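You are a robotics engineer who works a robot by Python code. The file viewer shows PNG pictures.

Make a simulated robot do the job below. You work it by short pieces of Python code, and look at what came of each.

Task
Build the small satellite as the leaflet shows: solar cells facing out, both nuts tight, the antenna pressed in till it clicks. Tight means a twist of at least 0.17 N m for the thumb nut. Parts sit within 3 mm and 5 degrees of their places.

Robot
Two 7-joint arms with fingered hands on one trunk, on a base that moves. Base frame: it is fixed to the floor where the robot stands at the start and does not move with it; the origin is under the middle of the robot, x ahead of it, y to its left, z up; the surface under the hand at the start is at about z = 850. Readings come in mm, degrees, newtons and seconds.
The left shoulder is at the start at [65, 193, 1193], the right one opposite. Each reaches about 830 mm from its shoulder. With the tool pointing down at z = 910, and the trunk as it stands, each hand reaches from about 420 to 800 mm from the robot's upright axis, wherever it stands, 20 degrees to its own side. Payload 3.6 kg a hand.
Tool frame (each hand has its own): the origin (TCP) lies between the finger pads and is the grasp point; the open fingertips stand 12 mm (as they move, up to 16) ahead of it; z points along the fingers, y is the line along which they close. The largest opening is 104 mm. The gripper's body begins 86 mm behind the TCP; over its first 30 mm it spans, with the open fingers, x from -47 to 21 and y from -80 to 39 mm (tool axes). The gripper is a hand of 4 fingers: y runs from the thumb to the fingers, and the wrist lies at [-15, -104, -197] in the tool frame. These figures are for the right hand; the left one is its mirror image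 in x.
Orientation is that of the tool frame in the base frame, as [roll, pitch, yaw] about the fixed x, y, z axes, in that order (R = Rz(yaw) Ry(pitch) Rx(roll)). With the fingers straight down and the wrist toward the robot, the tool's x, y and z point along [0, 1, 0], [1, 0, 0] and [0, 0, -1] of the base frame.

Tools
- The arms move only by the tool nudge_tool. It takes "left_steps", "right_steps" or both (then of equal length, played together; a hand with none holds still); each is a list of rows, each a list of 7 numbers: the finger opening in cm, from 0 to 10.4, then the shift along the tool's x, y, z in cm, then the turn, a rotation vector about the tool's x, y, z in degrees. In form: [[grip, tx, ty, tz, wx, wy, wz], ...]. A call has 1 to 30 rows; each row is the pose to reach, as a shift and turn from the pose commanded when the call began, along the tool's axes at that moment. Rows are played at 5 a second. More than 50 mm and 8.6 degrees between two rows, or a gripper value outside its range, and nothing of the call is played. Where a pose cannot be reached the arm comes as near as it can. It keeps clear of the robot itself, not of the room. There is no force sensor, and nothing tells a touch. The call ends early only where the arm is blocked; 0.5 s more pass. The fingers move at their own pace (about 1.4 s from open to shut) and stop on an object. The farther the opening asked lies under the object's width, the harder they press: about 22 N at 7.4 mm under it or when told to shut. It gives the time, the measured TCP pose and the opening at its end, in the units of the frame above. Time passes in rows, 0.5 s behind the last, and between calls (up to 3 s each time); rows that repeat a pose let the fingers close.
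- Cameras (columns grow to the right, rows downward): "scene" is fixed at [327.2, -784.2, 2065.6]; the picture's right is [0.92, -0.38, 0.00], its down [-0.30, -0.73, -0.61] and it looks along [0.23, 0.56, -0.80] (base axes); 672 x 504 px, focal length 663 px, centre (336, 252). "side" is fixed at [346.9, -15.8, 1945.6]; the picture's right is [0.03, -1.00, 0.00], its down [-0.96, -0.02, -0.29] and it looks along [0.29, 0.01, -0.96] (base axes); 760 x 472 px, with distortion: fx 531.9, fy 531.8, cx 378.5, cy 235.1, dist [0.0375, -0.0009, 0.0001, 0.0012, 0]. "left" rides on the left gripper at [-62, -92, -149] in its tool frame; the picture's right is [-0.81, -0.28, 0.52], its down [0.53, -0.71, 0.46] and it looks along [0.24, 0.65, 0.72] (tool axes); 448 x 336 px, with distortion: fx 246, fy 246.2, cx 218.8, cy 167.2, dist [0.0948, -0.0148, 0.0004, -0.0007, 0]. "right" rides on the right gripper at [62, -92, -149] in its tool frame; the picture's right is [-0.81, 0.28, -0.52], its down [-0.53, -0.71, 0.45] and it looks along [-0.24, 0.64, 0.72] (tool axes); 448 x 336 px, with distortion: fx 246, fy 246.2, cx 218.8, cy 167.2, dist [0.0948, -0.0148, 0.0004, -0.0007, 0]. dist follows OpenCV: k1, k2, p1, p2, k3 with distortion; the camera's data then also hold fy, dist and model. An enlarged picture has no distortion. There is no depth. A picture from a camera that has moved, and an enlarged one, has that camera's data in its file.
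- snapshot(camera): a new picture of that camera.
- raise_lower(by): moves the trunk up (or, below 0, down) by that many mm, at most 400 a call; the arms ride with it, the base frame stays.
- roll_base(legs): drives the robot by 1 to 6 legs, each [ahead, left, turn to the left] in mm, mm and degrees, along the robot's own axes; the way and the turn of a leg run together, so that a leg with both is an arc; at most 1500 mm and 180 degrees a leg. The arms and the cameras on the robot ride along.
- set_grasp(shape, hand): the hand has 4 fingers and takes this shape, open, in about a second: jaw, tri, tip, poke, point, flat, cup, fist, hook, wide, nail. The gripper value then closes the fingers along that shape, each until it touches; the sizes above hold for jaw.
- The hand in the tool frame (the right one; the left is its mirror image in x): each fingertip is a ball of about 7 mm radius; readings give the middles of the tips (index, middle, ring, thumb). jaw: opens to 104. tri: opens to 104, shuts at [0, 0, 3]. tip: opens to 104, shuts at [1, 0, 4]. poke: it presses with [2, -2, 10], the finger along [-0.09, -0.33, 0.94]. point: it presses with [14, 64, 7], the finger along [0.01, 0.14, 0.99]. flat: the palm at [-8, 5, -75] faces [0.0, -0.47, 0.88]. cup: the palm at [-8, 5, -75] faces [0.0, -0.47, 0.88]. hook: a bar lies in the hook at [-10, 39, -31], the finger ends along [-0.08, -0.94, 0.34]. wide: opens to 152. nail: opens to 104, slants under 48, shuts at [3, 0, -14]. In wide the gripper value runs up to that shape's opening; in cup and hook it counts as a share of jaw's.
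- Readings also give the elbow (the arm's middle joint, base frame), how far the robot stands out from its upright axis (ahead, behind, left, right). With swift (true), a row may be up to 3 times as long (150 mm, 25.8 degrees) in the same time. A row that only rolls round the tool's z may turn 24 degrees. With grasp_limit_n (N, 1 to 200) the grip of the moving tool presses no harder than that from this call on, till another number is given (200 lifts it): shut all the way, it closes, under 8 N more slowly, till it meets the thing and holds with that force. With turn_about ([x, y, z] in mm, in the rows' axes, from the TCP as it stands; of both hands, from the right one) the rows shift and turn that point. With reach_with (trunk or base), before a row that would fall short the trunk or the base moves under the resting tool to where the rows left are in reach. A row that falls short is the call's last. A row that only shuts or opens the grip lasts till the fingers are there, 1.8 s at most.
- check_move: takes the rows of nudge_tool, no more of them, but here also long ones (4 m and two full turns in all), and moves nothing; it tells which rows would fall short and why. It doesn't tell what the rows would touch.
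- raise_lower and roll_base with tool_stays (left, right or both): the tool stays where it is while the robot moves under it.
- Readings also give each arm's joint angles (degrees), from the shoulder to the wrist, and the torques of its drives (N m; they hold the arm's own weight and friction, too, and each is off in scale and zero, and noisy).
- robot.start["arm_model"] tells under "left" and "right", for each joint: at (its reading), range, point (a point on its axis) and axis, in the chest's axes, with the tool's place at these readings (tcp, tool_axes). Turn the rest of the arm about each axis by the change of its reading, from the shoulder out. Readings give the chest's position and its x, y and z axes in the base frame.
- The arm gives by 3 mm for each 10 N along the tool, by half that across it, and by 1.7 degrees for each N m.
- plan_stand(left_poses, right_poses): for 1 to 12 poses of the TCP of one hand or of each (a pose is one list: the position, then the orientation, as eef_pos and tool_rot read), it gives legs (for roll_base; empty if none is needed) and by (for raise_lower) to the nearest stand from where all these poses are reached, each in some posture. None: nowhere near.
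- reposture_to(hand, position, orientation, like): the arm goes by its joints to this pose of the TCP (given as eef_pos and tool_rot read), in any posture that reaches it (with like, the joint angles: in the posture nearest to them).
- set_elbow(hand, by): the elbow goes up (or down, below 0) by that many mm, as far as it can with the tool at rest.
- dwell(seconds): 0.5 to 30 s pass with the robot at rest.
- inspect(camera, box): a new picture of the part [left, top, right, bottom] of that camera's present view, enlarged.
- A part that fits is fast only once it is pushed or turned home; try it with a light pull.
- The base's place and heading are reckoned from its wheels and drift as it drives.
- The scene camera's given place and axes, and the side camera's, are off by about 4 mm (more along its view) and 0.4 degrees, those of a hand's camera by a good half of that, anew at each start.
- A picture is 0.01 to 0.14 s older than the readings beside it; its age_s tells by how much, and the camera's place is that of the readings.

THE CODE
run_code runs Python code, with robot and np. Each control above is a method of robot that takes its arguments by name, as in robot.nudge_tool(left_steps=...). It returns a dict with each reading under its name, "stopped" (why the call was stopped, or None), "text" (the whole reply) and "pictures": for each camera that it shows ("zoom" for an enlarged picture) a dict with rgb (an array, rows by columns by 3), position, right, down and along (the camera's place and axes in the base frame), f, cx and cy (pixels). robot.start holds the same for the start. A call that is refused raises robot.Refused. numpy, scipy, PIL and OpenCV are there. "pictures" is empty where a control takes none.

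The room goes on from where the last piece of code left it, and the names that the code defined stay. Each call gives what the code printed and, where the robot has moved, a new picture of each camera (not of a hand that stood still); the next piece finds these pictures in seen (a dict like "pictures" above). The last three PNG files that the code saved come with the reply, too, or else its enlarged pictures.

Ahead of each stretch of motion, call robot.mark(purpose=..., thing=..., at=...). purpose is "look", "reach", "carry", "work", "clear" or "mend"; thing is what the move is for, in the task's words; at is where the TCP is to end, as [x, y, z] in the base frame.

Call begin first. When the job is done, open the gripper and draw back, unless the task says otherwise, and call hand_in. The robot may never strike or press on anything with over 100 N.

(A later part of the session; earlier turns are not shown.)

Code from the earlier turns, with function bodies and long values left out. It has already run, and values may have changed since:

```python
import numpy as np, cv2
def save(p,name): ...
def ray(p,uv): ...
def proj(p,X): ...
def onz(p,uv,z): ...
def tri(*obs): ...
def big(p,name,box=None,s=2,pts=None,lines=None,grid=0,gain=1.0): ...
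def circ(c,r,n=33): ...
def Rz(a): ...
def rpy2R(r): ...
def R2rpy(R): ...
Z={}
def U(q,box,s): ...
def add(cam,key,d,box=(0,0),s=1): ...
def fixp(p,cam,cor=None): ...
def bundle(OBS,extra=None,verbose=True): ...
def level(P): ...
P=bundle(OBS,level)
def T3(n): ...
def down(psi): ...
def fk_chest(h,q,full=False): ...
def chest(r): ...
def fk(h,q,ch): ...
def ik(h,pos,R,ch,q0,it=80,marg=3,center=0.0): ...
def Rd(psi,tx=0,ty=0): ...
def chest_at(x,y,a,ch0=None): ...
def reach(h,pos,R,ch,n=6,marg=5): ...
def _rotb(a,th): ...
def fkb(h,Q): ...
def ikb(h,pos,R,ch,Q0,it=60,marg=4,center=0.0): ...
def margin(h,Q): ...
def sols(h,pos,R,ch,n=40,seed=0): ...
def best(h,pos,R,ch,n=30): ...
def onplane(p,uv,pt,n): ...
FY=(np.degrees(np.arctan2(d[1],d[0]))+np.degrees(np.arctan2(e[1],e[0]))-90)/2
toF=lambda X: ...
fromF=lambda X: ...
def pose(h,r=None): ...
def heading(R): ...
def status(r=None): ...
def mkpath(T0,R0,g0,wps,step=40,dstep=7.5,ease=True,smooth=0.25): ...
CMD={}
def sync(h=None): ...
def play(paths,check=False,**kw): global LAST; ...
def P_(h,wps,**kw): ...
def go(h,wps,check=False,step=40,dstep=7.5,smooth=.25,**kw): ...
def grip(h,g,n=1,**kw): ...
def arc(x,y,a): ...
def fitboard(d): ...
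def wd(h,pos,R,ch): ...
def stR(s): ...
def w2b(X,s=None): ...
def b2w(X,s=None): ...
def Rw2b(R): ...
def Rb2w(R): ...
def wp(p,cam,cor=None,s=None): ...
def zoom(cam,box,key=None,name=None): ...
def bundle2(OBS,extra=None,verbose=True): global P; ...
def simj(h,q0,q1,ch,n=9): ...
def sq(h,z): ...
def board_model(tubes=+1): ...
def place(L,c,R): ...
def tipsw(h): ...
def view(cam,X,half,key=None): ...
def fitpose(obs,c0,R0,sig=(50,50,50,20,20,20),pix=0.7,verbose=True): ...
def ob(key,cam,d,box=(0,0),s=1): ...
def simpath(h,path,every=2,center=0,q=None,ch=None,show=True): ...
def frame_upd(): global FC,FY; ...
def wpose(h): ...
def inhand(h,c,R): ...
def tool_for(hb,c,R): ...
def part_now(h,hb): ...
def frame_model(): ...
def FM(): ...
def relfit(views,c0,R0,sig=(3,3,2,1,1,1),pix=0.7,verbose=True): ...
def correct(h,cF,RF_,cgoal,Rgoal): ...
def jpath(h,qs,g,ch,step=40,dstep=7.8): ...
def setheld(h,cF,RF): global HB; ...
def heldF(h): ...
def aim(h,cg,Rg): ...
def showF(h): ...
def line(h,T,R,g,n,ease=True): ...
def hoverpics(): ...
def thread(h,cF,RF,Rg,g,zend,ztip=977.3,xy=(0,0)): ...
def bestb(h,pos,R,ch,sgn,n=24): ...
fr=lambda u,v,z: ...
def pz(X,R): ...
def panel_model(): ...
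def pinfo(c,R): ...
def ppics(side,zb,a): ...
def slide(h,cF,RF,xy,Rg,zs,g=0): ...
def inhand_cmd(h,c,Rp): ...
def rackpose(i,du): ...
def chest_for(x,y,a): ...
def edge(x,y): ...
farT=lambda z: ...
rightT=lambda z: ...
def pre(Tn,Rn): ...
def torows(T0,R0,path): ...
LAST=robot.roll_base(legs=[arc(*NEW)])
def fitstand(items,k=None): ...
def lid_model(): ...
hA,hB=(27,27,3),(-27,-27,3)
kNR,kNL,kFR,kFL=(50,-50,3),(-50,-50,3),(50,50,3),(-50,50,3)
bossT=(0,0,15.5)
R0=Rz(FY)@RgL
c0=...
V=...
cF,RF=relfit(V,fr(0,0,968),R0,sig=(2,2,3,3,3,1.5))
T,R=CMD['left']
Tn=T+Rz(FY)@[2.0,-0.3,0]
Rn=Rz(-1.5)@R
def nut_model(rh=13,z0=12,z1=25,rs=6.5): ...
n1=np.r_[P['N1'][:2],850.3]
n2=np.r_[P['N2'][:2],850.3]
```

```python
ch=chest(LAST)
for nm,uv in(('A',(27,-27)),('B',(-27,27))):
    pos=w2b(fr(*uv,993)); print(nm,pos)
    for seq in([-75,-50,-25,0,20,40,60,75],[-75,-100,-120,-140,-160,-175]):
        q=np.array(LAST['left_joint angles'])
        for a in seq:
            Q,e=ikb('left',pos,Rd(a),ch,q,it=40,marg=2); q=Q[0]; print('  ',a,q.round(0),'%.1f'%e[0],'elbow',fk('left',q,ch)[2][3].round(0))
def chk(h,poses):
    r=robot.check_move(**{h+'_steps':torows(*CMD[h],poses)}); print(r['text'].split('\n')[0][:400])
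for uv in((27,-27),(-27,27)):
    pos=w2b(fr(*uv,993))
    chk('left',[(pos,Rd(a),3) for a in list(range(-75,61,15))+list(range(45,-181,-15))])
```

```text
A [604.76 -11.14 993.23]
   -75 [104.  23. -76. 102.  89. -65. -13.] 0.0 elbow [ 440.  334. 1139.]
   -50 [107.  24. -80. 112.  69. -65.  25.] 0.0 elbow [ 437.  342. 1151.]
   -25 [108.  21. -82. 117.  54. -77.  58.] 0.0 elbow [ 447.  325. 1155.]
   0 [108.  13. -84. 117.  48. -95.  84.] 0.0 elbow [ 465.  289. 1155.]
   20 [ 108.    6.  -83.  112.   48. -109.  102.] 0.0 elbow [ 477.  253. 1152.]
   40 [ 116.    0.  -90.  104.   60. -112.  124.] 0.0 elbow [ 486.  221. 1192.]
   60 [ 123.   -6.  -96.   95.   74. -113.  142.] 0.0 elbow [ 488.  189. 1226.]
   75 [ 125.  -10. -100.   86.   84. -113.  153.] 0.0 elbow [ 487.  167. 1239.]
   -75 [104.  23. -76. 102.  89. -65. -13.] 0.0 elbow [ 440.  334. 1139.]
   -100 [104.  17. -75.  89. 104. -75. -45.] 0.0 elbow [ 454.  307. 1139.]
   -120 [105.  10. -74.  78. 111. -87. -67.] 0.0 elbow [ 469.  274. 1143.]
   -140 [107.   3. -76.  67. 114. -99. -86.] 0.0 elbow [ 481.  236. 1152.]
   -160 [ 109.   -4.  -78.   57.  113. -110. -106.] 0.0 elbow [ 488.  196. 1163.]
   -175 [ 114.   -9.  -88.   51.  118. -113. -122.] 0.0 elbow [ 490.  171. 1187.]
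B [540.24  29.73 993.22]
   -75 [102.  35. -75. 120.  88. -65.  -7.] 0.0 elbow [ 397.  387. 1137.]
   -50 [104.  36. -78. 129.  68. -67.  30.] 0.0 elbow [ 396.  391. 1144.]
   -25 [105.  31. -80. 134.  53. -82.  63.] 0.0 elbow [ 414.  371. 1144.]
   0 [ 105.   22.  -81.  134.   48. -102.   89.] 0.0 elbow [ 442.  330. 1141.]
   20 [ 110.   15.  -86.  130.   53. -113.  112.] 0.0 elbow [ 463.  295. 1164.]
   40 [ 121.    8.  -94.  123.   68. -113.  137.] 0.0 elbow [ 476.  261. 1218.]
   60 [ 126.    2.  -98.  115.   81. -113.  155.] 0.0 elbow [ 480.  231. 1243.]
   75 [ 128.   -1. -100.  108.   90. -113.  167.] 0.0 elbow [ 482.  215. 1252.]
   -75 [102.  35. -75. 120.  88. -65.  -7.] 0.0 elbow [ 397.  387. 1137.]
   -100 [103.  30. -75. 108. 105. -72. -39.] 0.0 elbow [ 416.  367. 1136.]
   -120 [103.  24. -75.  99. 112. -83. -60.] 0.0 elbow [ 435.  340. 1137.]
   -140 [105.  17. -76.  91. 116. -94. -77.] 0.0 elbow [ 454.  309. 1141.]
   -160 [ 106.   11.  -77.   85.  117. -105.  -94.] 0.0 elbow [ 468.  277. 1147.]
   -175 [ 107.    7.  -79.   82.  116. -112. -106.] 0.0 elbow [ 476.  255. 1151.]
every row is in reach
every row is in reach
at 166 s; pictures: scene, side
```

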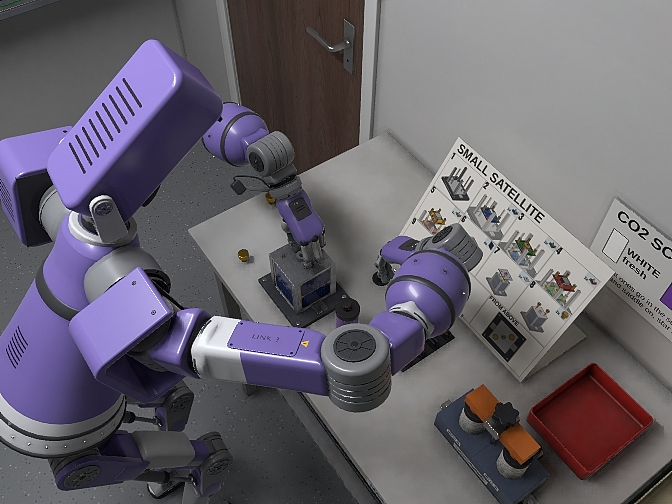

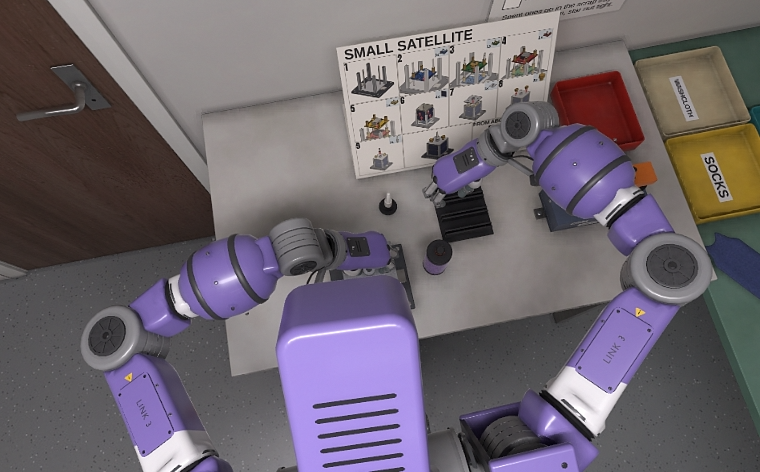

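```python
NUT=lambda: nut_model(12.3,13.2,25,6.5)
T,R=CMD['left']
Rn=Rw2b(Rd(-22)); hov=w2b(n1+[0,0,48])-Rn[:,1]*1.0
robot.mark(purpose="reach", thing="thumb nut", at=list(map(float,hov-[0,0,24])))
wps=[(T+[0,0,28],R,3.4,18),(np.array([580,120,1005.]),Rd(-55),3.8),(hov+[0,-15,35],Rd(-26),3.8),(hov,Rn,3.8,22)]
go('left',wps); status()
tw=tipsw('left'); print((tw-n1)@Rd(-22))
view('left',n1+[0,0,25],50,'c'); big(wp(Z['c'],'left'),'z1.png',s=2.2,grid=50,lines=place(NUT(),n1,np.eye(3)),pts=tw,gain=1.2)
view('scene',n1+[0,0,30],50,'b'); big(wp(Z['b'],'scene'),'z2.png',s=1.4,grid=50,lines=place(NUT(),n1,np.eye(3)),pts=tw,gain=1.3)
view('right',fr(0,0,972),85,'d'); big(wp(Z['d'],'right'),'z3.png',s=2.6,grid=50,gain=1.2,lines=place(lid_model(),fr(0,0,966.4),Rz(FY-90))+FM())
```

```text
t 168.5 stopped None base [157.5, -31.6, 14.1] chest [205.5, -19.5, 1201.7]
left [589.7 286.2 896.7] head -21.8 zaxis [  0.17  -0.39 -57.3 ] w 35.8 q [88.3, 66.7, -75.7, 114.1, 66.8, -47.7, 15.0]
right [ 710.9 -141.  1005.9] head 107.9 zaxis [ -0.03   0.41 -57.3 ] w 28.7 q [133.1, 55.7, -114.4, 82.6, -42.0, 70.9, 100.8]
[[  -8.37   25.18  -42.72]
 [   9.43   25.43  -42.44]
 [  26.72   -8.82 -102.09]
 [   1.31  -27.65  -43.2 ]]
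at 169 s; pictures: scene, left, side, z1.png, z2.png, z3.png
```

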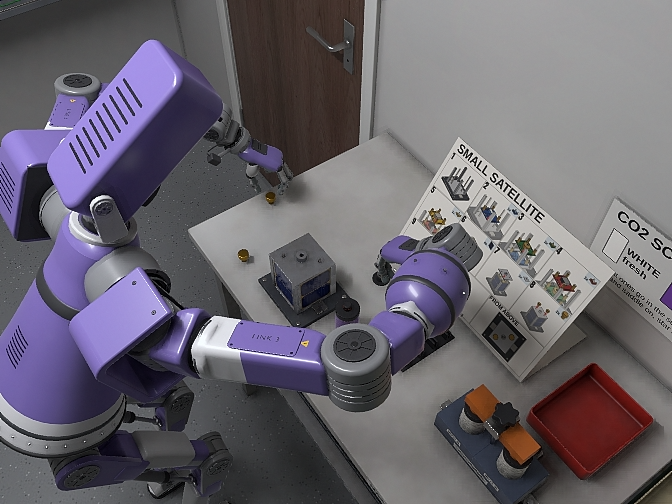

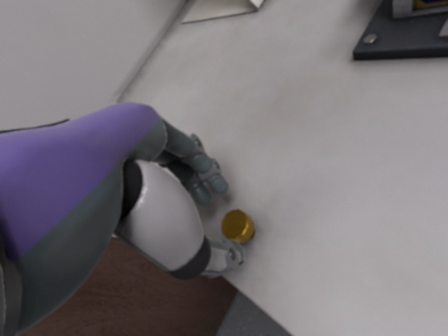

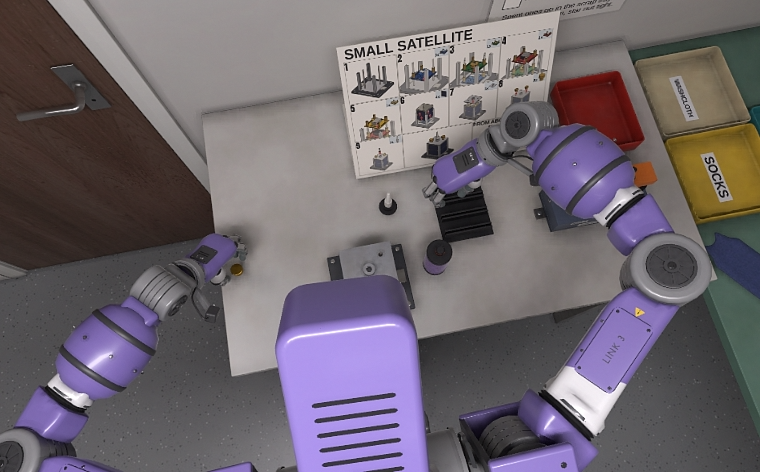

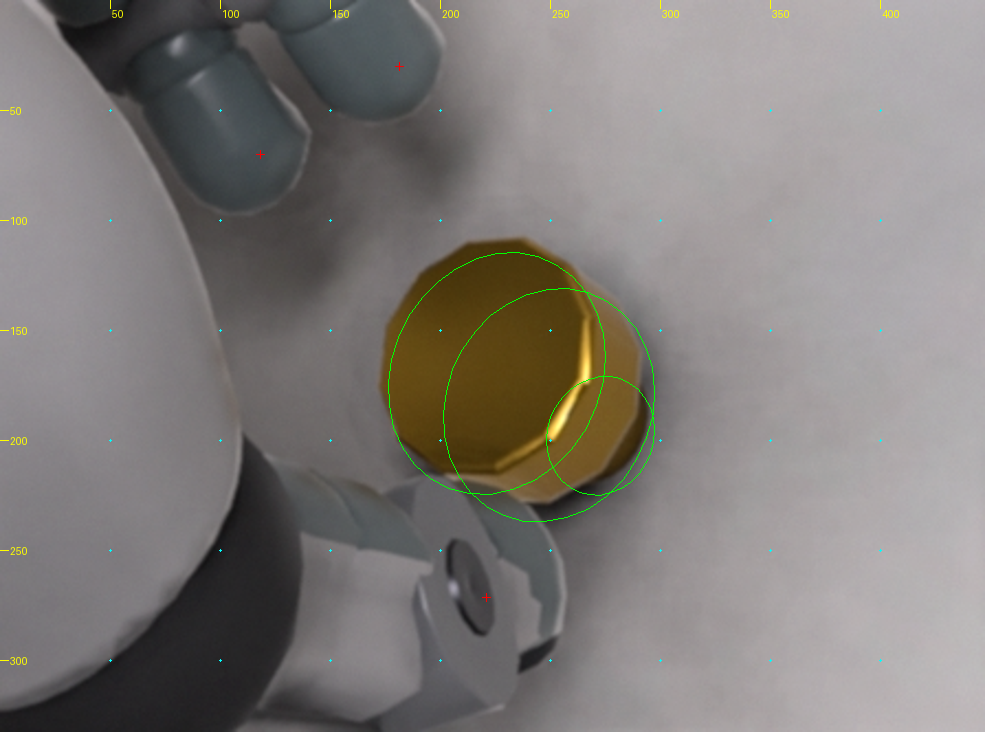

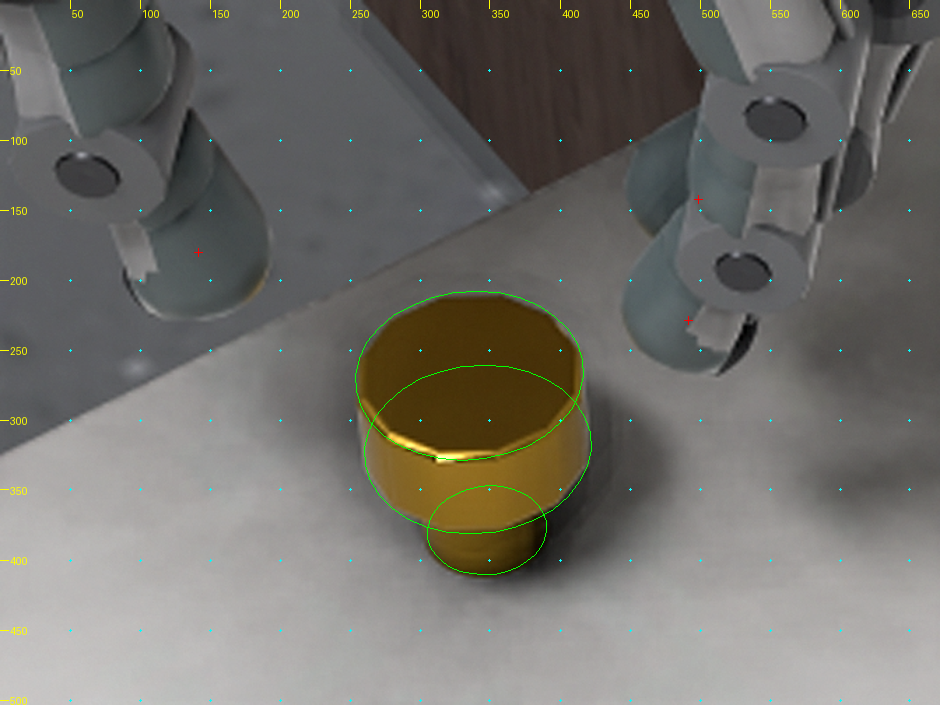

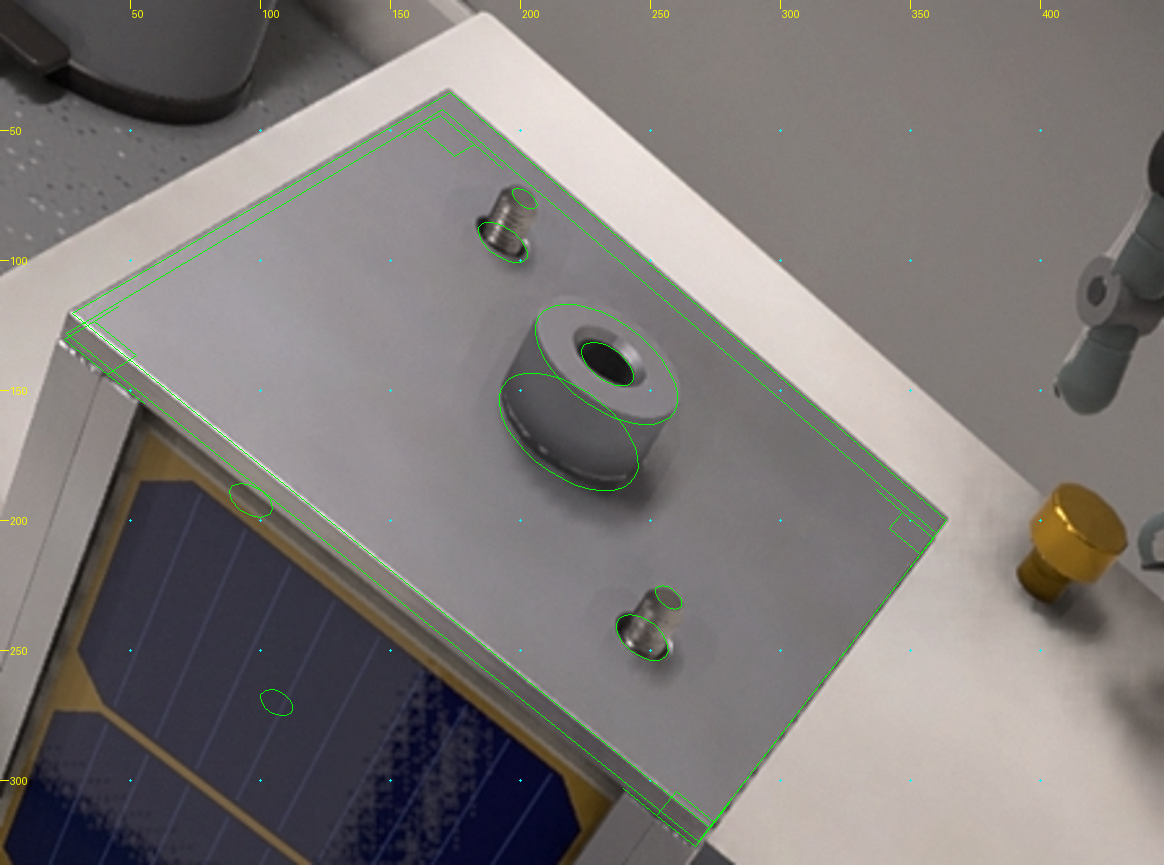

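```python
X=onz(wp(Z['c'],'left'),U((484,357),(0,0),2.2),875.3); d=(X-n1); d[2]=0; print(d@Rd(-22))
T,R=CMD['left']
Tg=T+0.5*d-R[:,0]*0.3-[0,0,23.3]
go('left',[(Tg+[0,0,8],R,3.6,12),(Tg,R,3.4,7)])
grip('left',0,grasp_limit_n=12); status(); print(LAST['left_fingertips'],CMD['left'][0])
tw=tipsw('left'); print((tw-n1)@Rd(-22))
view('left',n1+[0,0,20],45,'c'); big(wp(Z['c'],'left'),'z1.png',s=2.2,grid=50,lines=place(NUT(),n1,np.eye(3)),pts=tw,gain=1.2)
view('scene',n1+[0,0,20],45,'b'); big(wp(Z['b'],'scene'),'z2.png',s=1.4,grid=50,lines=place(NUT(),n1,np.eye(3)),pts=tw,gain=1.3)
view('right',n1+[0,0,20],60,'d'); big(wp(Z['d'],'right'),'z3.png',s=2.2,grid=50,gain=1.2,lines=place(NUT(),n1,np.eye(3)))
```

```text
[0.49 1.8  0.  ]
t 171.1 stopped None base [157.5, -31.6, 14.1] chest [205.4, -19.5, 1201.7]
left [589.3 284.8 874.4] head -21.8 zaxis [  0.11  -0.26 -57.3 ] w 15.9 q [85.7, 65.5, -76.5, 112.5, 64.0, -45.2, 15.4]
right [ 710.9 -141.  1005.8] head 107.9 zaxis [ -0.03   0.41 -57.3 ] w 28.7 q [133.1, 55.7, -114.4, 82.6, -42.0, 70.9, 100.8]
[[-8.0, 15.2, 4.1], [8.4, 14.8, 3.7], [24.2, -6.8, -61.4], [0.2, -17.0, 3.2]] [590.32 285.68 874.45]
[[ -9.22  14.52 -20.62]
 [  7.18  14.08 -20.97]
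 [ 23.11  -7.79 -85.95]
 [ -1.09 -17.71 -21.39]]
at 171 s; pictures: scene, left, side, z1.png, z2.png, z3.png
```

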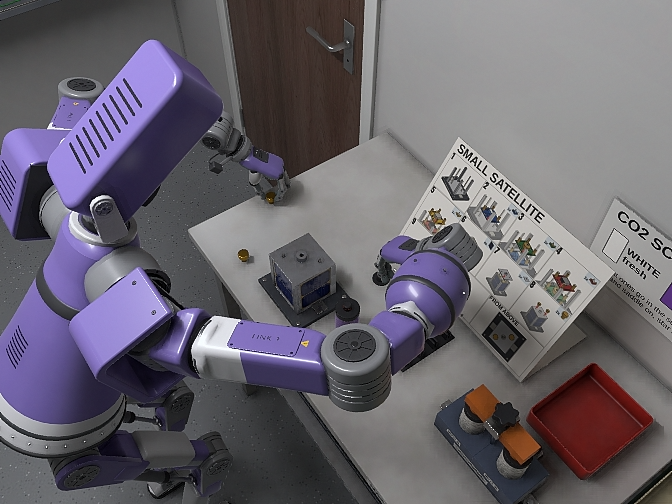

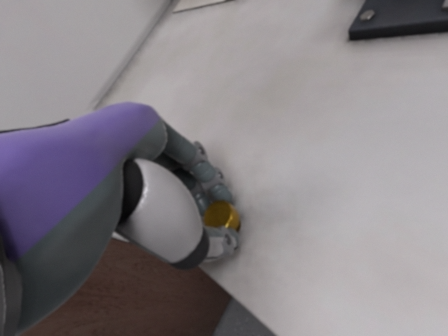

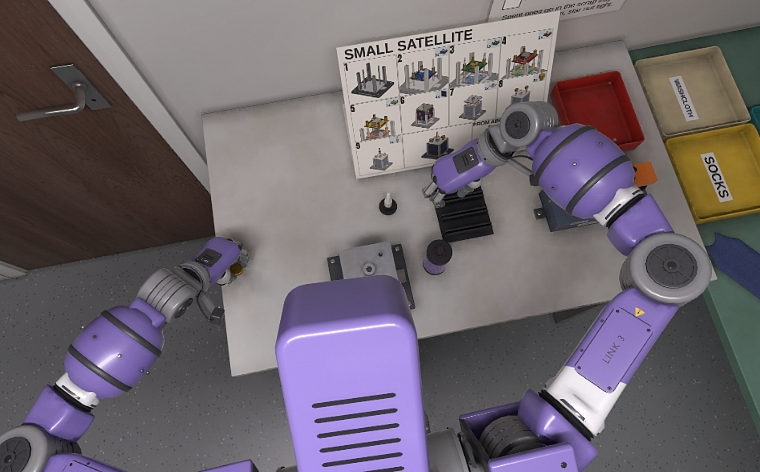

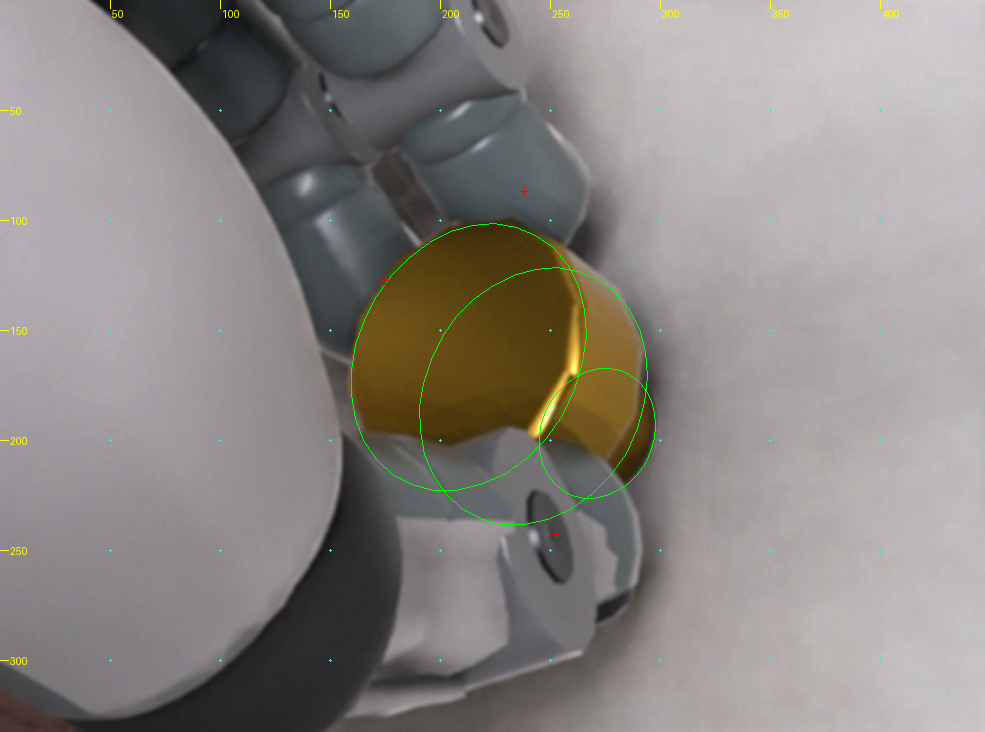

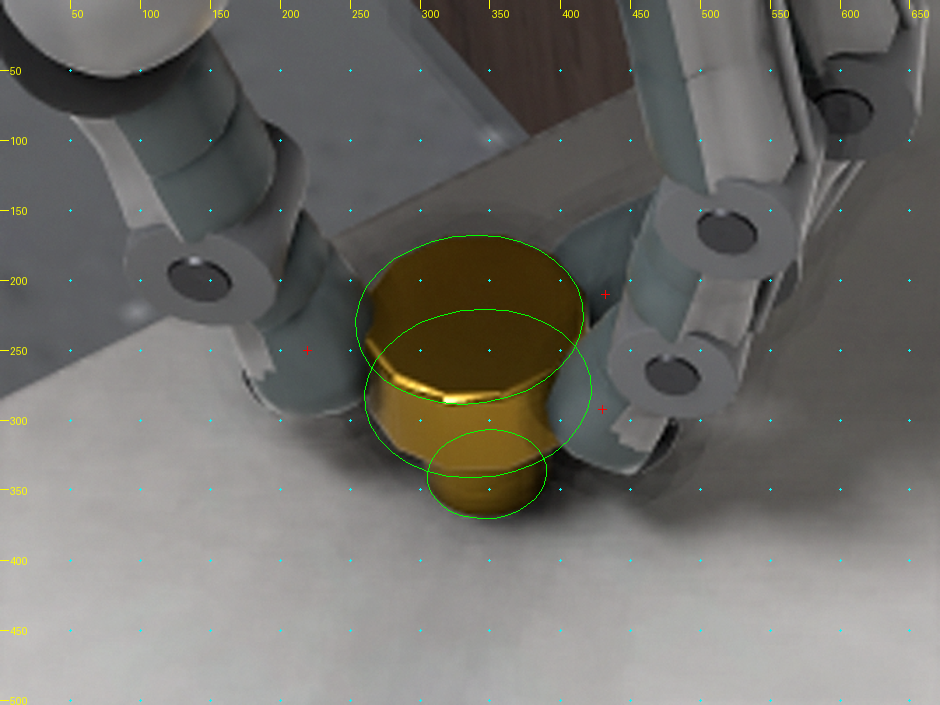

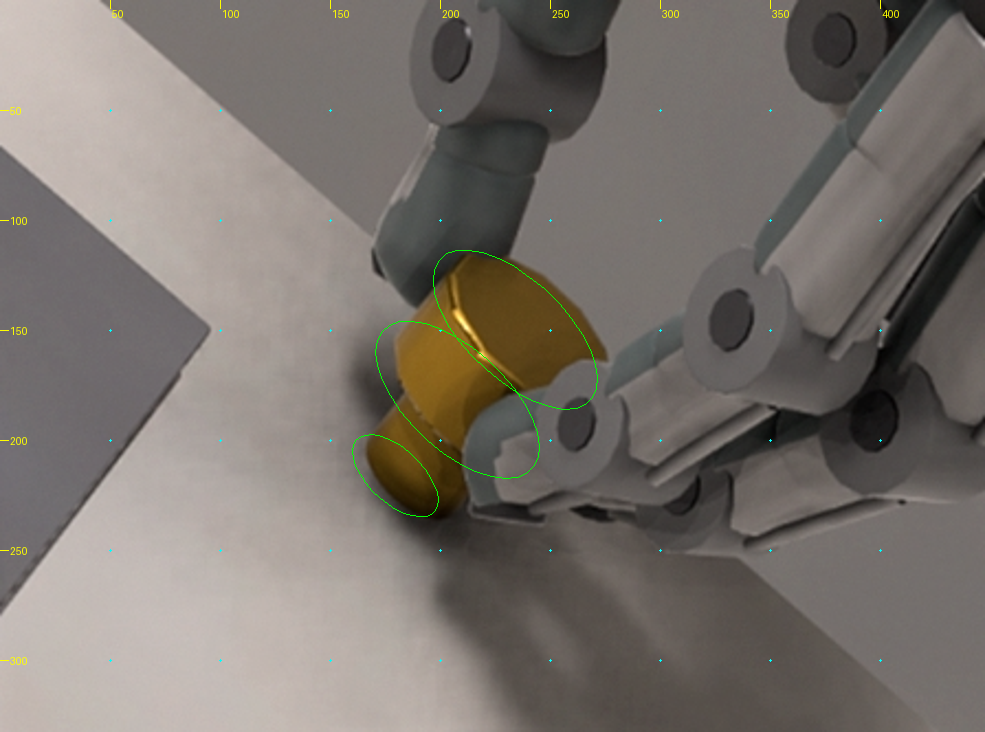

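```python
HBN=inhand_cmd('left',n1+[0,0,0.3],np.eye(3)); print(HBN[0])
T,R=CMD['left']
Rn=Rw2b(Rd(18)); nb=HBN[0]
def nutT(uv,z,Rt): return w2b(fr(*uv,z))-Rt@nb
Tf=nutT((27,-27),982.5,Rn)
robot.mark(purpose="carry", thing="thumb nut", at=list(map(float,Tf-[0,0,6])))
wps=[(T+[0,0,25],R,0,14),(np.array([598,185,1000.]),Rd(-12),0),(np.array([602,70,1026.]),Rd(5),0),(Tf+[0,2,14],Rn,0,30),(Tf,Rn,0,12)]
go('left',wps); status(); print(LAST['left_fingertips'])
cn=fr(27,-27,982.5)
def nutpics(cn,rod,ov=True):
    L=(place(NUT(),cn,np.eye(3))+[circ(fr(*rod,977.3),1.8),circ(fr(*rod,969.4),4)]) if ov else None
    X=fr(*rod,985)
    view('left',X,50,'c'); big(wp(Z['c'],'left'),'z1.png',s=2.4,grid=50,lines=L,gain=1.3)
    view('scene',X,50,'b'); big(wp(Z['b'],'scene'),'z2.png',s=1.6,grid=50,lines=L,gain=1.4)
    view('right',X,45,'d'); big(wp(Z['d'],'right'),'z3.png',s=2.4,grid=50,lines=L,gain=1.3)
nutpics(cn,(27,-27))
```

```text
[ 0.04  0.1  24.4 ]
t 174.4 stopped None base [157.5, -31.6, 14.1] chest [205.5, -19.5, 1201.7]
left [ 603.4  -10.1 1006. ] head 17.8 zaxis [  0.22  -0.03 -57.3 ] w 15.9 q [117.3, 7.5, -89.2, 112.9, 55.9, -101.8, 105.3]
right [ 711.2 -141.  1006.1] head 107.9 zaxis [  0.1    0.03 -57.3 ] w 28.7 q [134.1, 55.3, -115.8, 82.6, -41.6, 70.6, 100.6]
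[[-8.0, 15.2, 4.1], [8.4, 14.8, 3.7], [25.5, -4.6, -66.0], [-0.2, -15.7, 2.7]]
at 174 s; pictures: scene, left, side, z1.png, z2.png, z3.png
```

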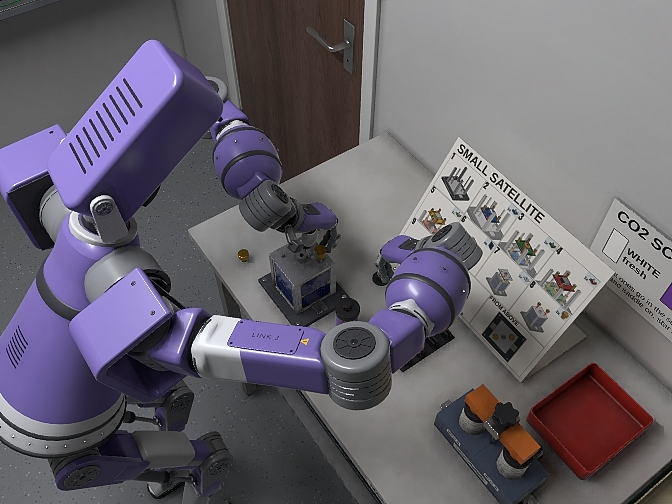

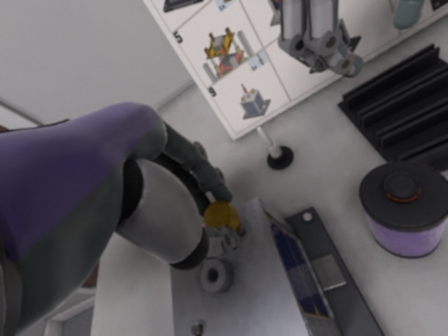

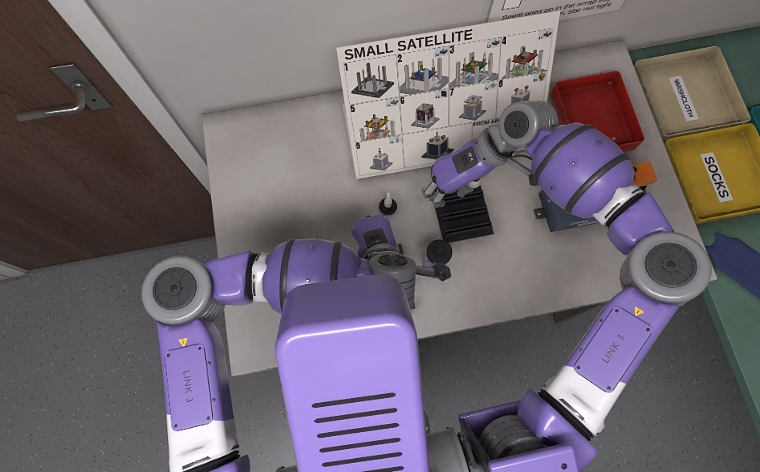

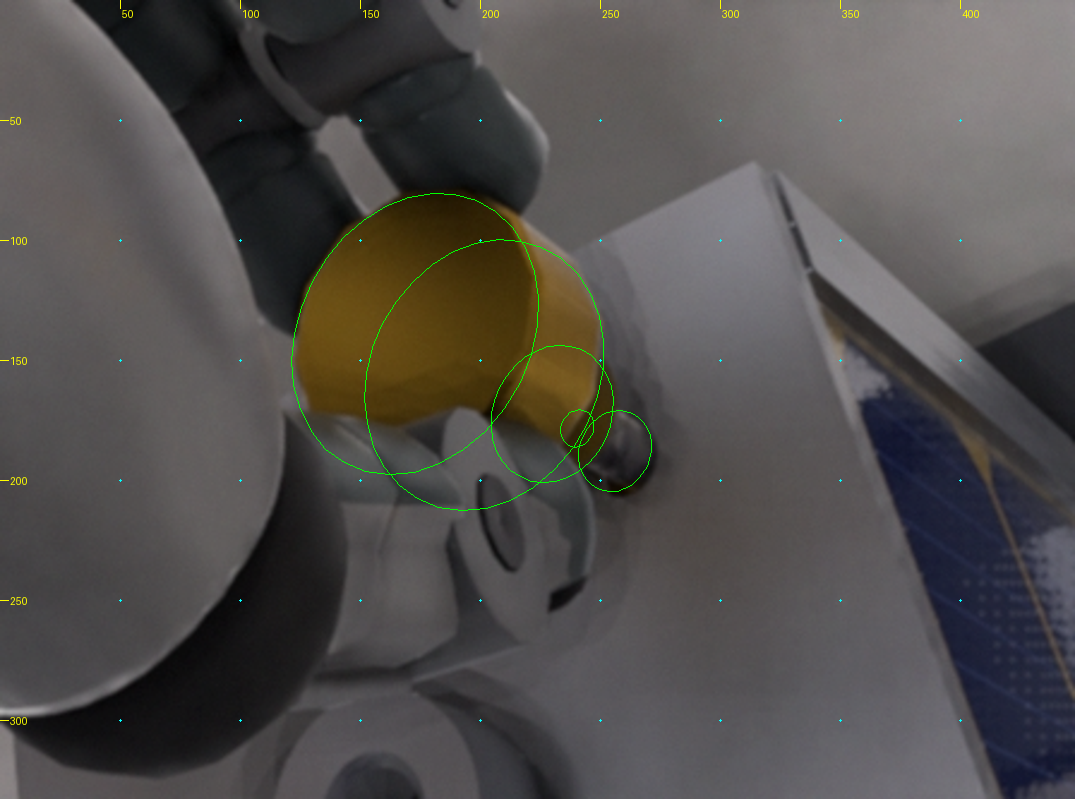

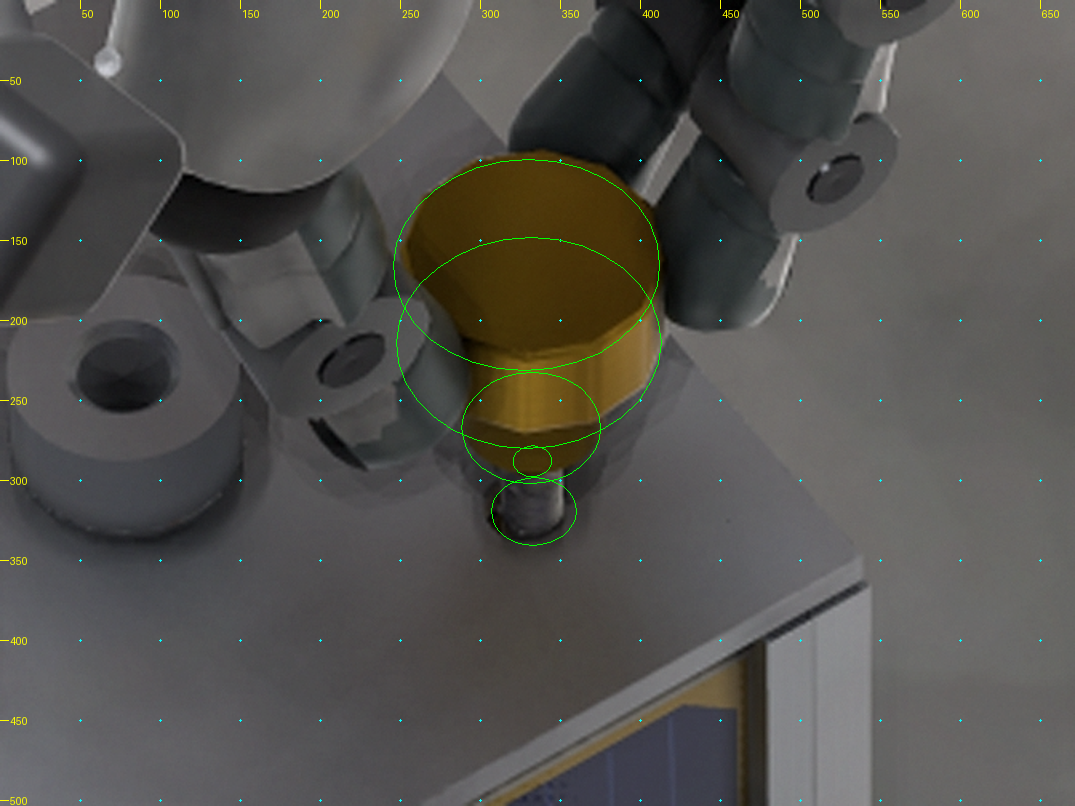

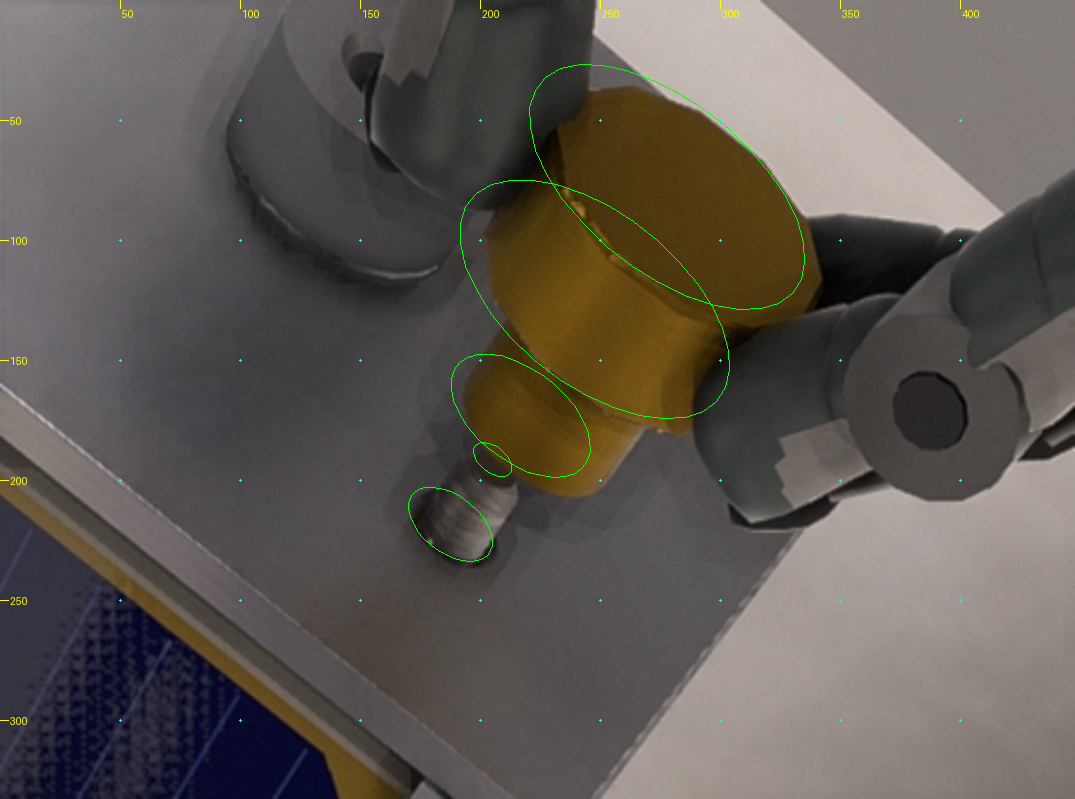

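```python
def cen(key,cam,X,s): return proj(wp(Z[key],cam),X)[0]*s
def nutfit(cn,rod,offs,sig=(3,3,3,2,2,.01)):
    """offs: {key:(cam,scale,hole_off,top_off,bot_off)} pixel offsets of the real thing from the drawn model"""
    V=[]
    for key,(cam,s,ho,to,bo) in offs.items():
        fo=[((*rod,969.4),cen(key,cam,fr(*rod,969.4),s)+ho)] if ho is not None else []
        po=[((0,0,z),cen(key,cam,cn+[0,0,z],s)+o) for z,o in((25,to),(0,bo)) if o is not None]
        V.append((key,cam,(0,0),s,fo,po))
    return relfit(V,cn,Rz(FY),sig=sig,pix=1.0)
cF,RF=nutfit(cn,(27,-27),{'d':('right',2.4,(5,4),(20,21),(15,18)),'b':('scene',1.6,(-3,-2),(7,-11),(5,-11)),'c':('left',2.4,(5,3),(-2,-3),None)})
```

```text
d right [0.4 0.4 0.8]
  b scene [0.6 0.3 0.6]
  c left [0.4 0.4]
part in frame [ 28.38 -26.1  981.68] rpy [-0.05  0.44 -0.  ] | shift vs prediction [ 1.38  0.9  -0.82 -0.05  0.44 -0.  ] sd [0.2  0.33 0.36 0.5  0.41 0.01]
at 174 s; pictures: none, as the robot has not moved
```

```python
RF=np.eye(3)
w=[(*correct('left',cF,RF,(27,-27,z),RF),0,st) for z,st in((979,2),(974.3,2))]
go('left',w,smooth=0.05); status(); print(CMD['left'][0],LAST['left_fingertips'],LAST['left_joint torques'])
cn=fr(27,-27,974.3); nutpics(cn,(27,-27))
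```

```text
t 175.8 stopped None base [157.5, -31.6, 14.1] chest [205.6, -19.5, 1201.7]
left [ 602.9  -13.1 1000.1] head 18.3 zaxis [  0.06   0.13 -57.3 ] w 16.4 q [116.5, 7.2, -89.9, 112.9, 55.0, -101.9, 106.2]
right [ 711.3 -141.  1005.7] head 107.9 zaxis [  0.1    0.03 -57.3 ] w 28.7 q [134.1, 55.3, -115.8, 82.6, -41.6, 70.6, 100.6]
[603.53 -12.39 999.76] [[-8.0, 15.2, 4.1], [8.4, 14.8, 3.7], [25.4, -4.1, -66.0], [0.8, -16.8, 3.6]] [13.32, 0.24, 7.16, 0.33, -0.57, -0.16, -0.04]
at 176 s; pictures: scene, left, side, z1.png, z2.png, z3.png
```

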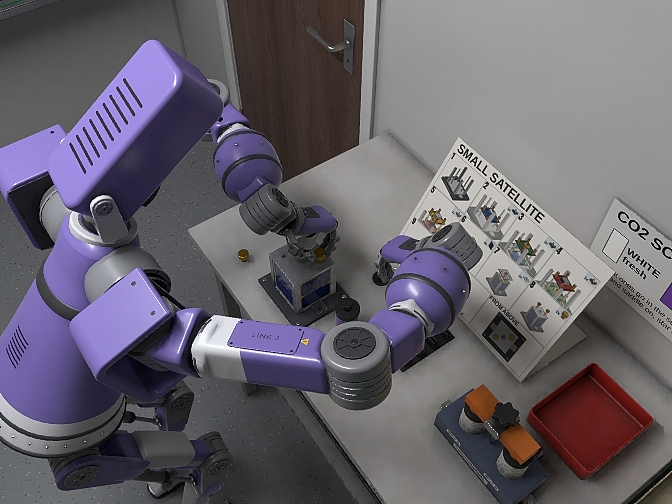

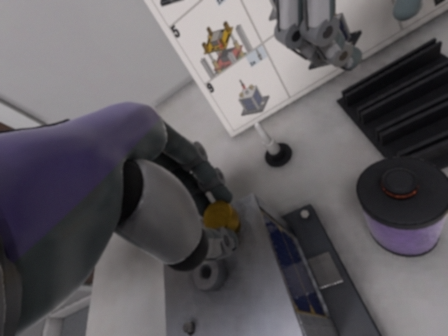

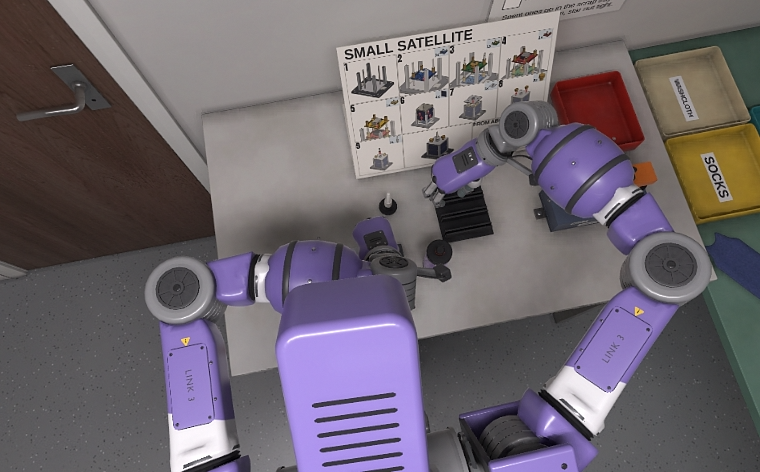

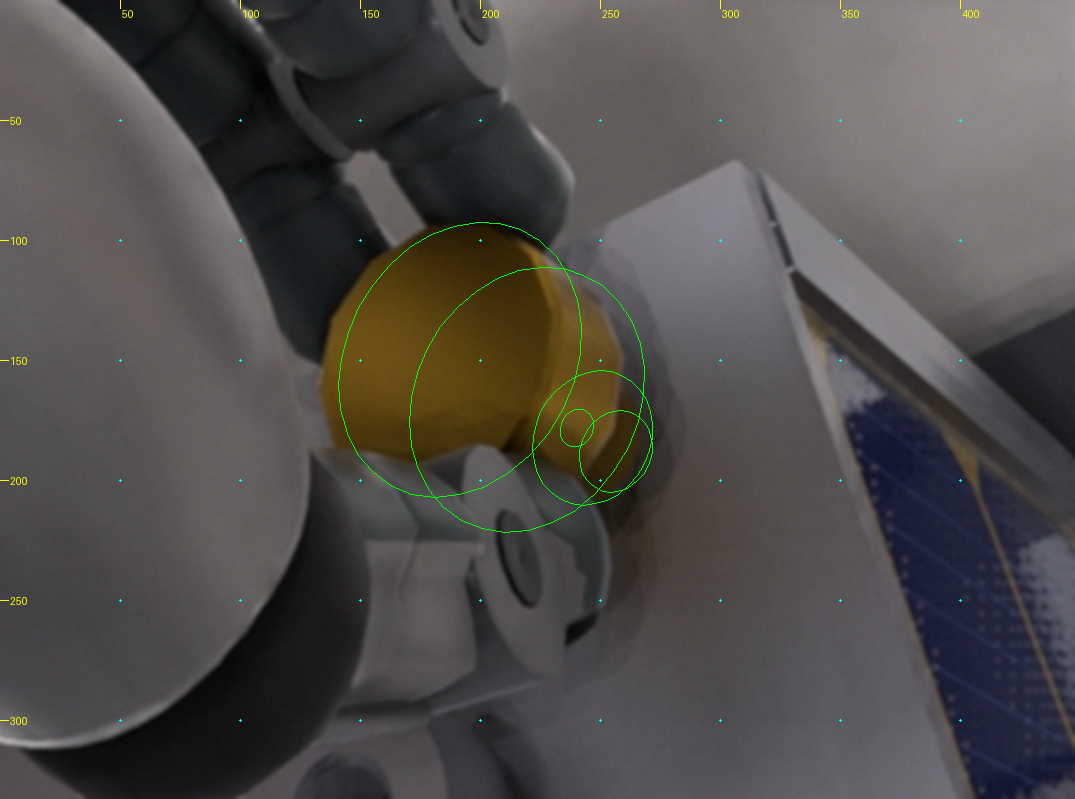

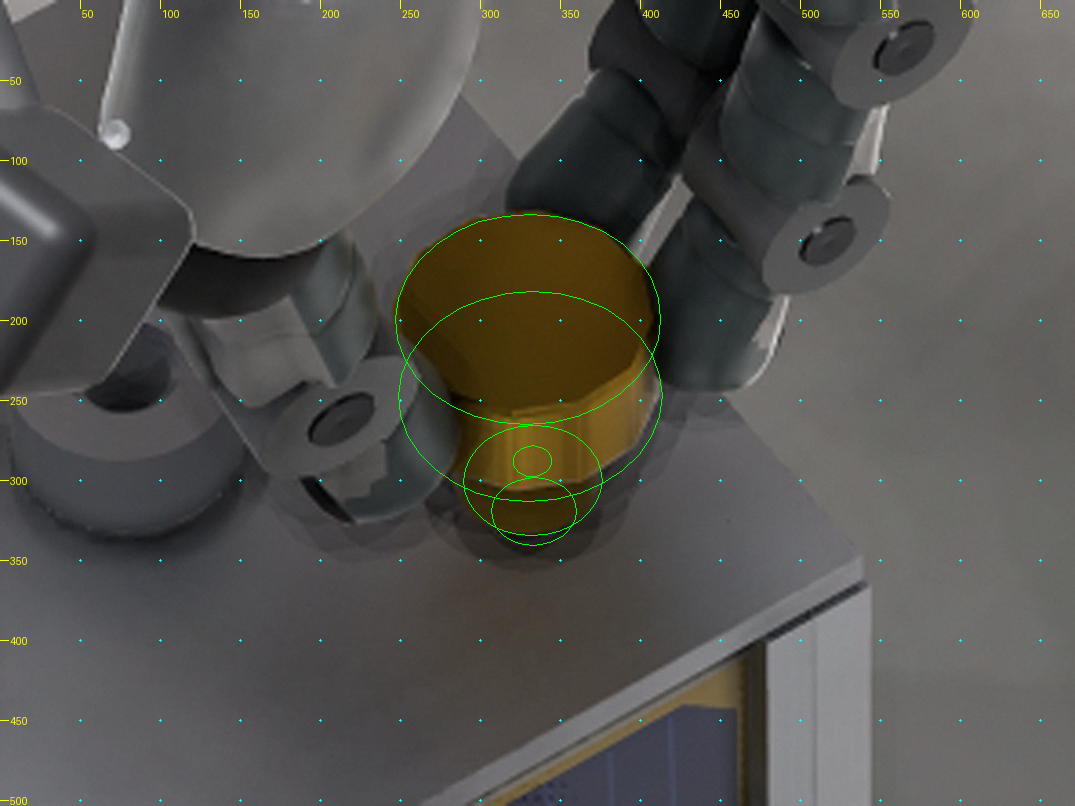

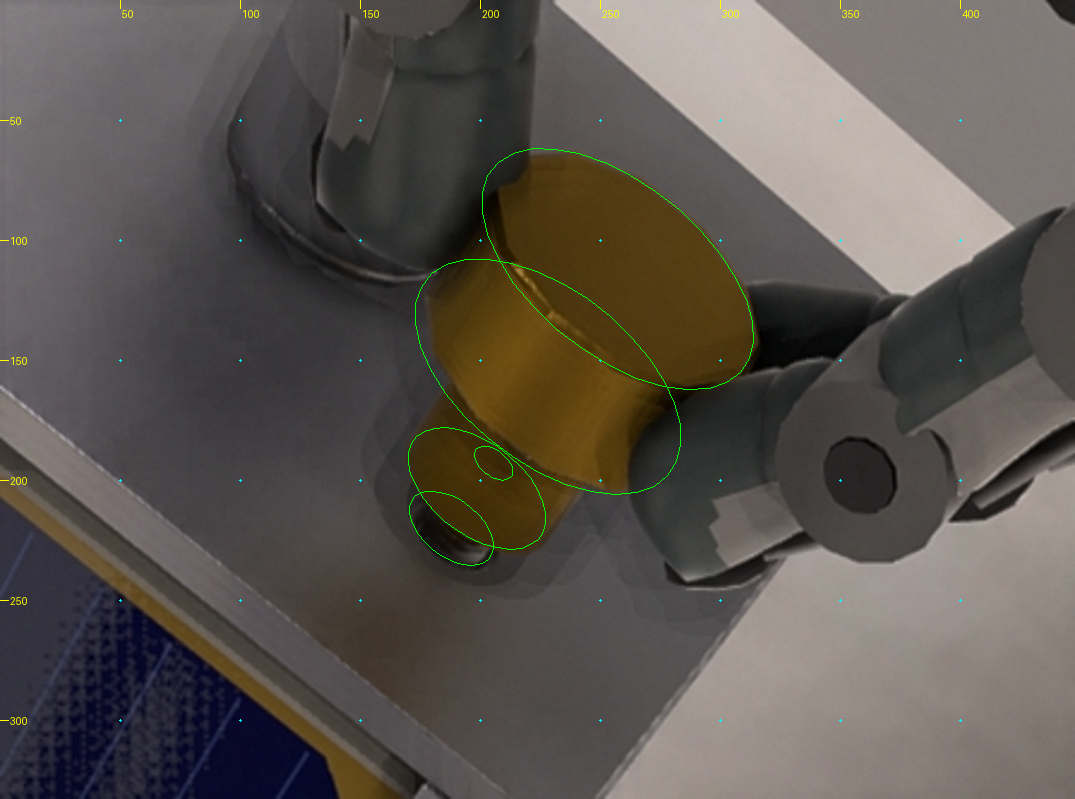

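```python
T,R=CMD['left']; TA=T.copy(); RA=R.copy()
def stroke(T0,R0,ang,dz,g,n,T1=None):
    T1=T0 if T1 is None else T1
    v=np.ones(n); v[0]=.5; v[-1]=.5; f=np.cumsum(v)/v.sum()
    return [(T0+(T1-T0)*x+[0,0,dz*x],Rz(ang*x)@R0,g) for x in f]
robot.mark(purpose="work", thing="thumb nut", at=list(map(float,T-[0,0,3])))
pth=[(T-[0,0,1.3],R,0),(T-[0,0,2.5],R,0)]+stroke(T-[0,0,2.5],R,-180,-0.5,0,23)
r=play({'left':pth},check=True)
if 'every row is in reach' in r['text']:
    play({'left':pth}); status(); print(CMD['left'][0],LAST['left_fingertips'],LAST['left_joint torques'])
    cn=fr(27,-27,972.4); nutpics(cn,(27,-27))
```

```text
25 rows: every row is in reach
left fingertips at the last pose, as now bent (base frame): [[586.0, -10.0, 992.0], [591.0, -26.0, 992.0], [614.0, -35.0, 1063.0], [619.0, -8.0, 994.0]]
t 181.2 stopped None base [157.5, -31.6, 14.2] chest [205.4, -19.4, 1201.9]
left [603.  -12.2 997. ] head -161.9 zaxis [  0.35  -0.1  -57.3 ] w 15.9 q [116.0, -4.1, -89.7, 57.0, 124.0, -104.6, -110.3]
right [ 711.2 -141.  1005.4] head 107.9 zaxis [ -0.    0.  -57.3] w 28.7 q [134.0, 55.2, -115.8, 82.5, -41.6, 70.6, 100.6]
[603.53 -12.39 996.76] [[-7.2, 14.3, 4.1], [8.8, 13.7, 4.0], [25.4, -4.1, -66.0], [-0.5, -17.4, 3.2]] [15.68, -1.15, 5.11, 0.94, 0.89, -0.16, 0.03]
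at 181 s; pictures: scene, left, side, z1.png, z2.png, z3.png
```

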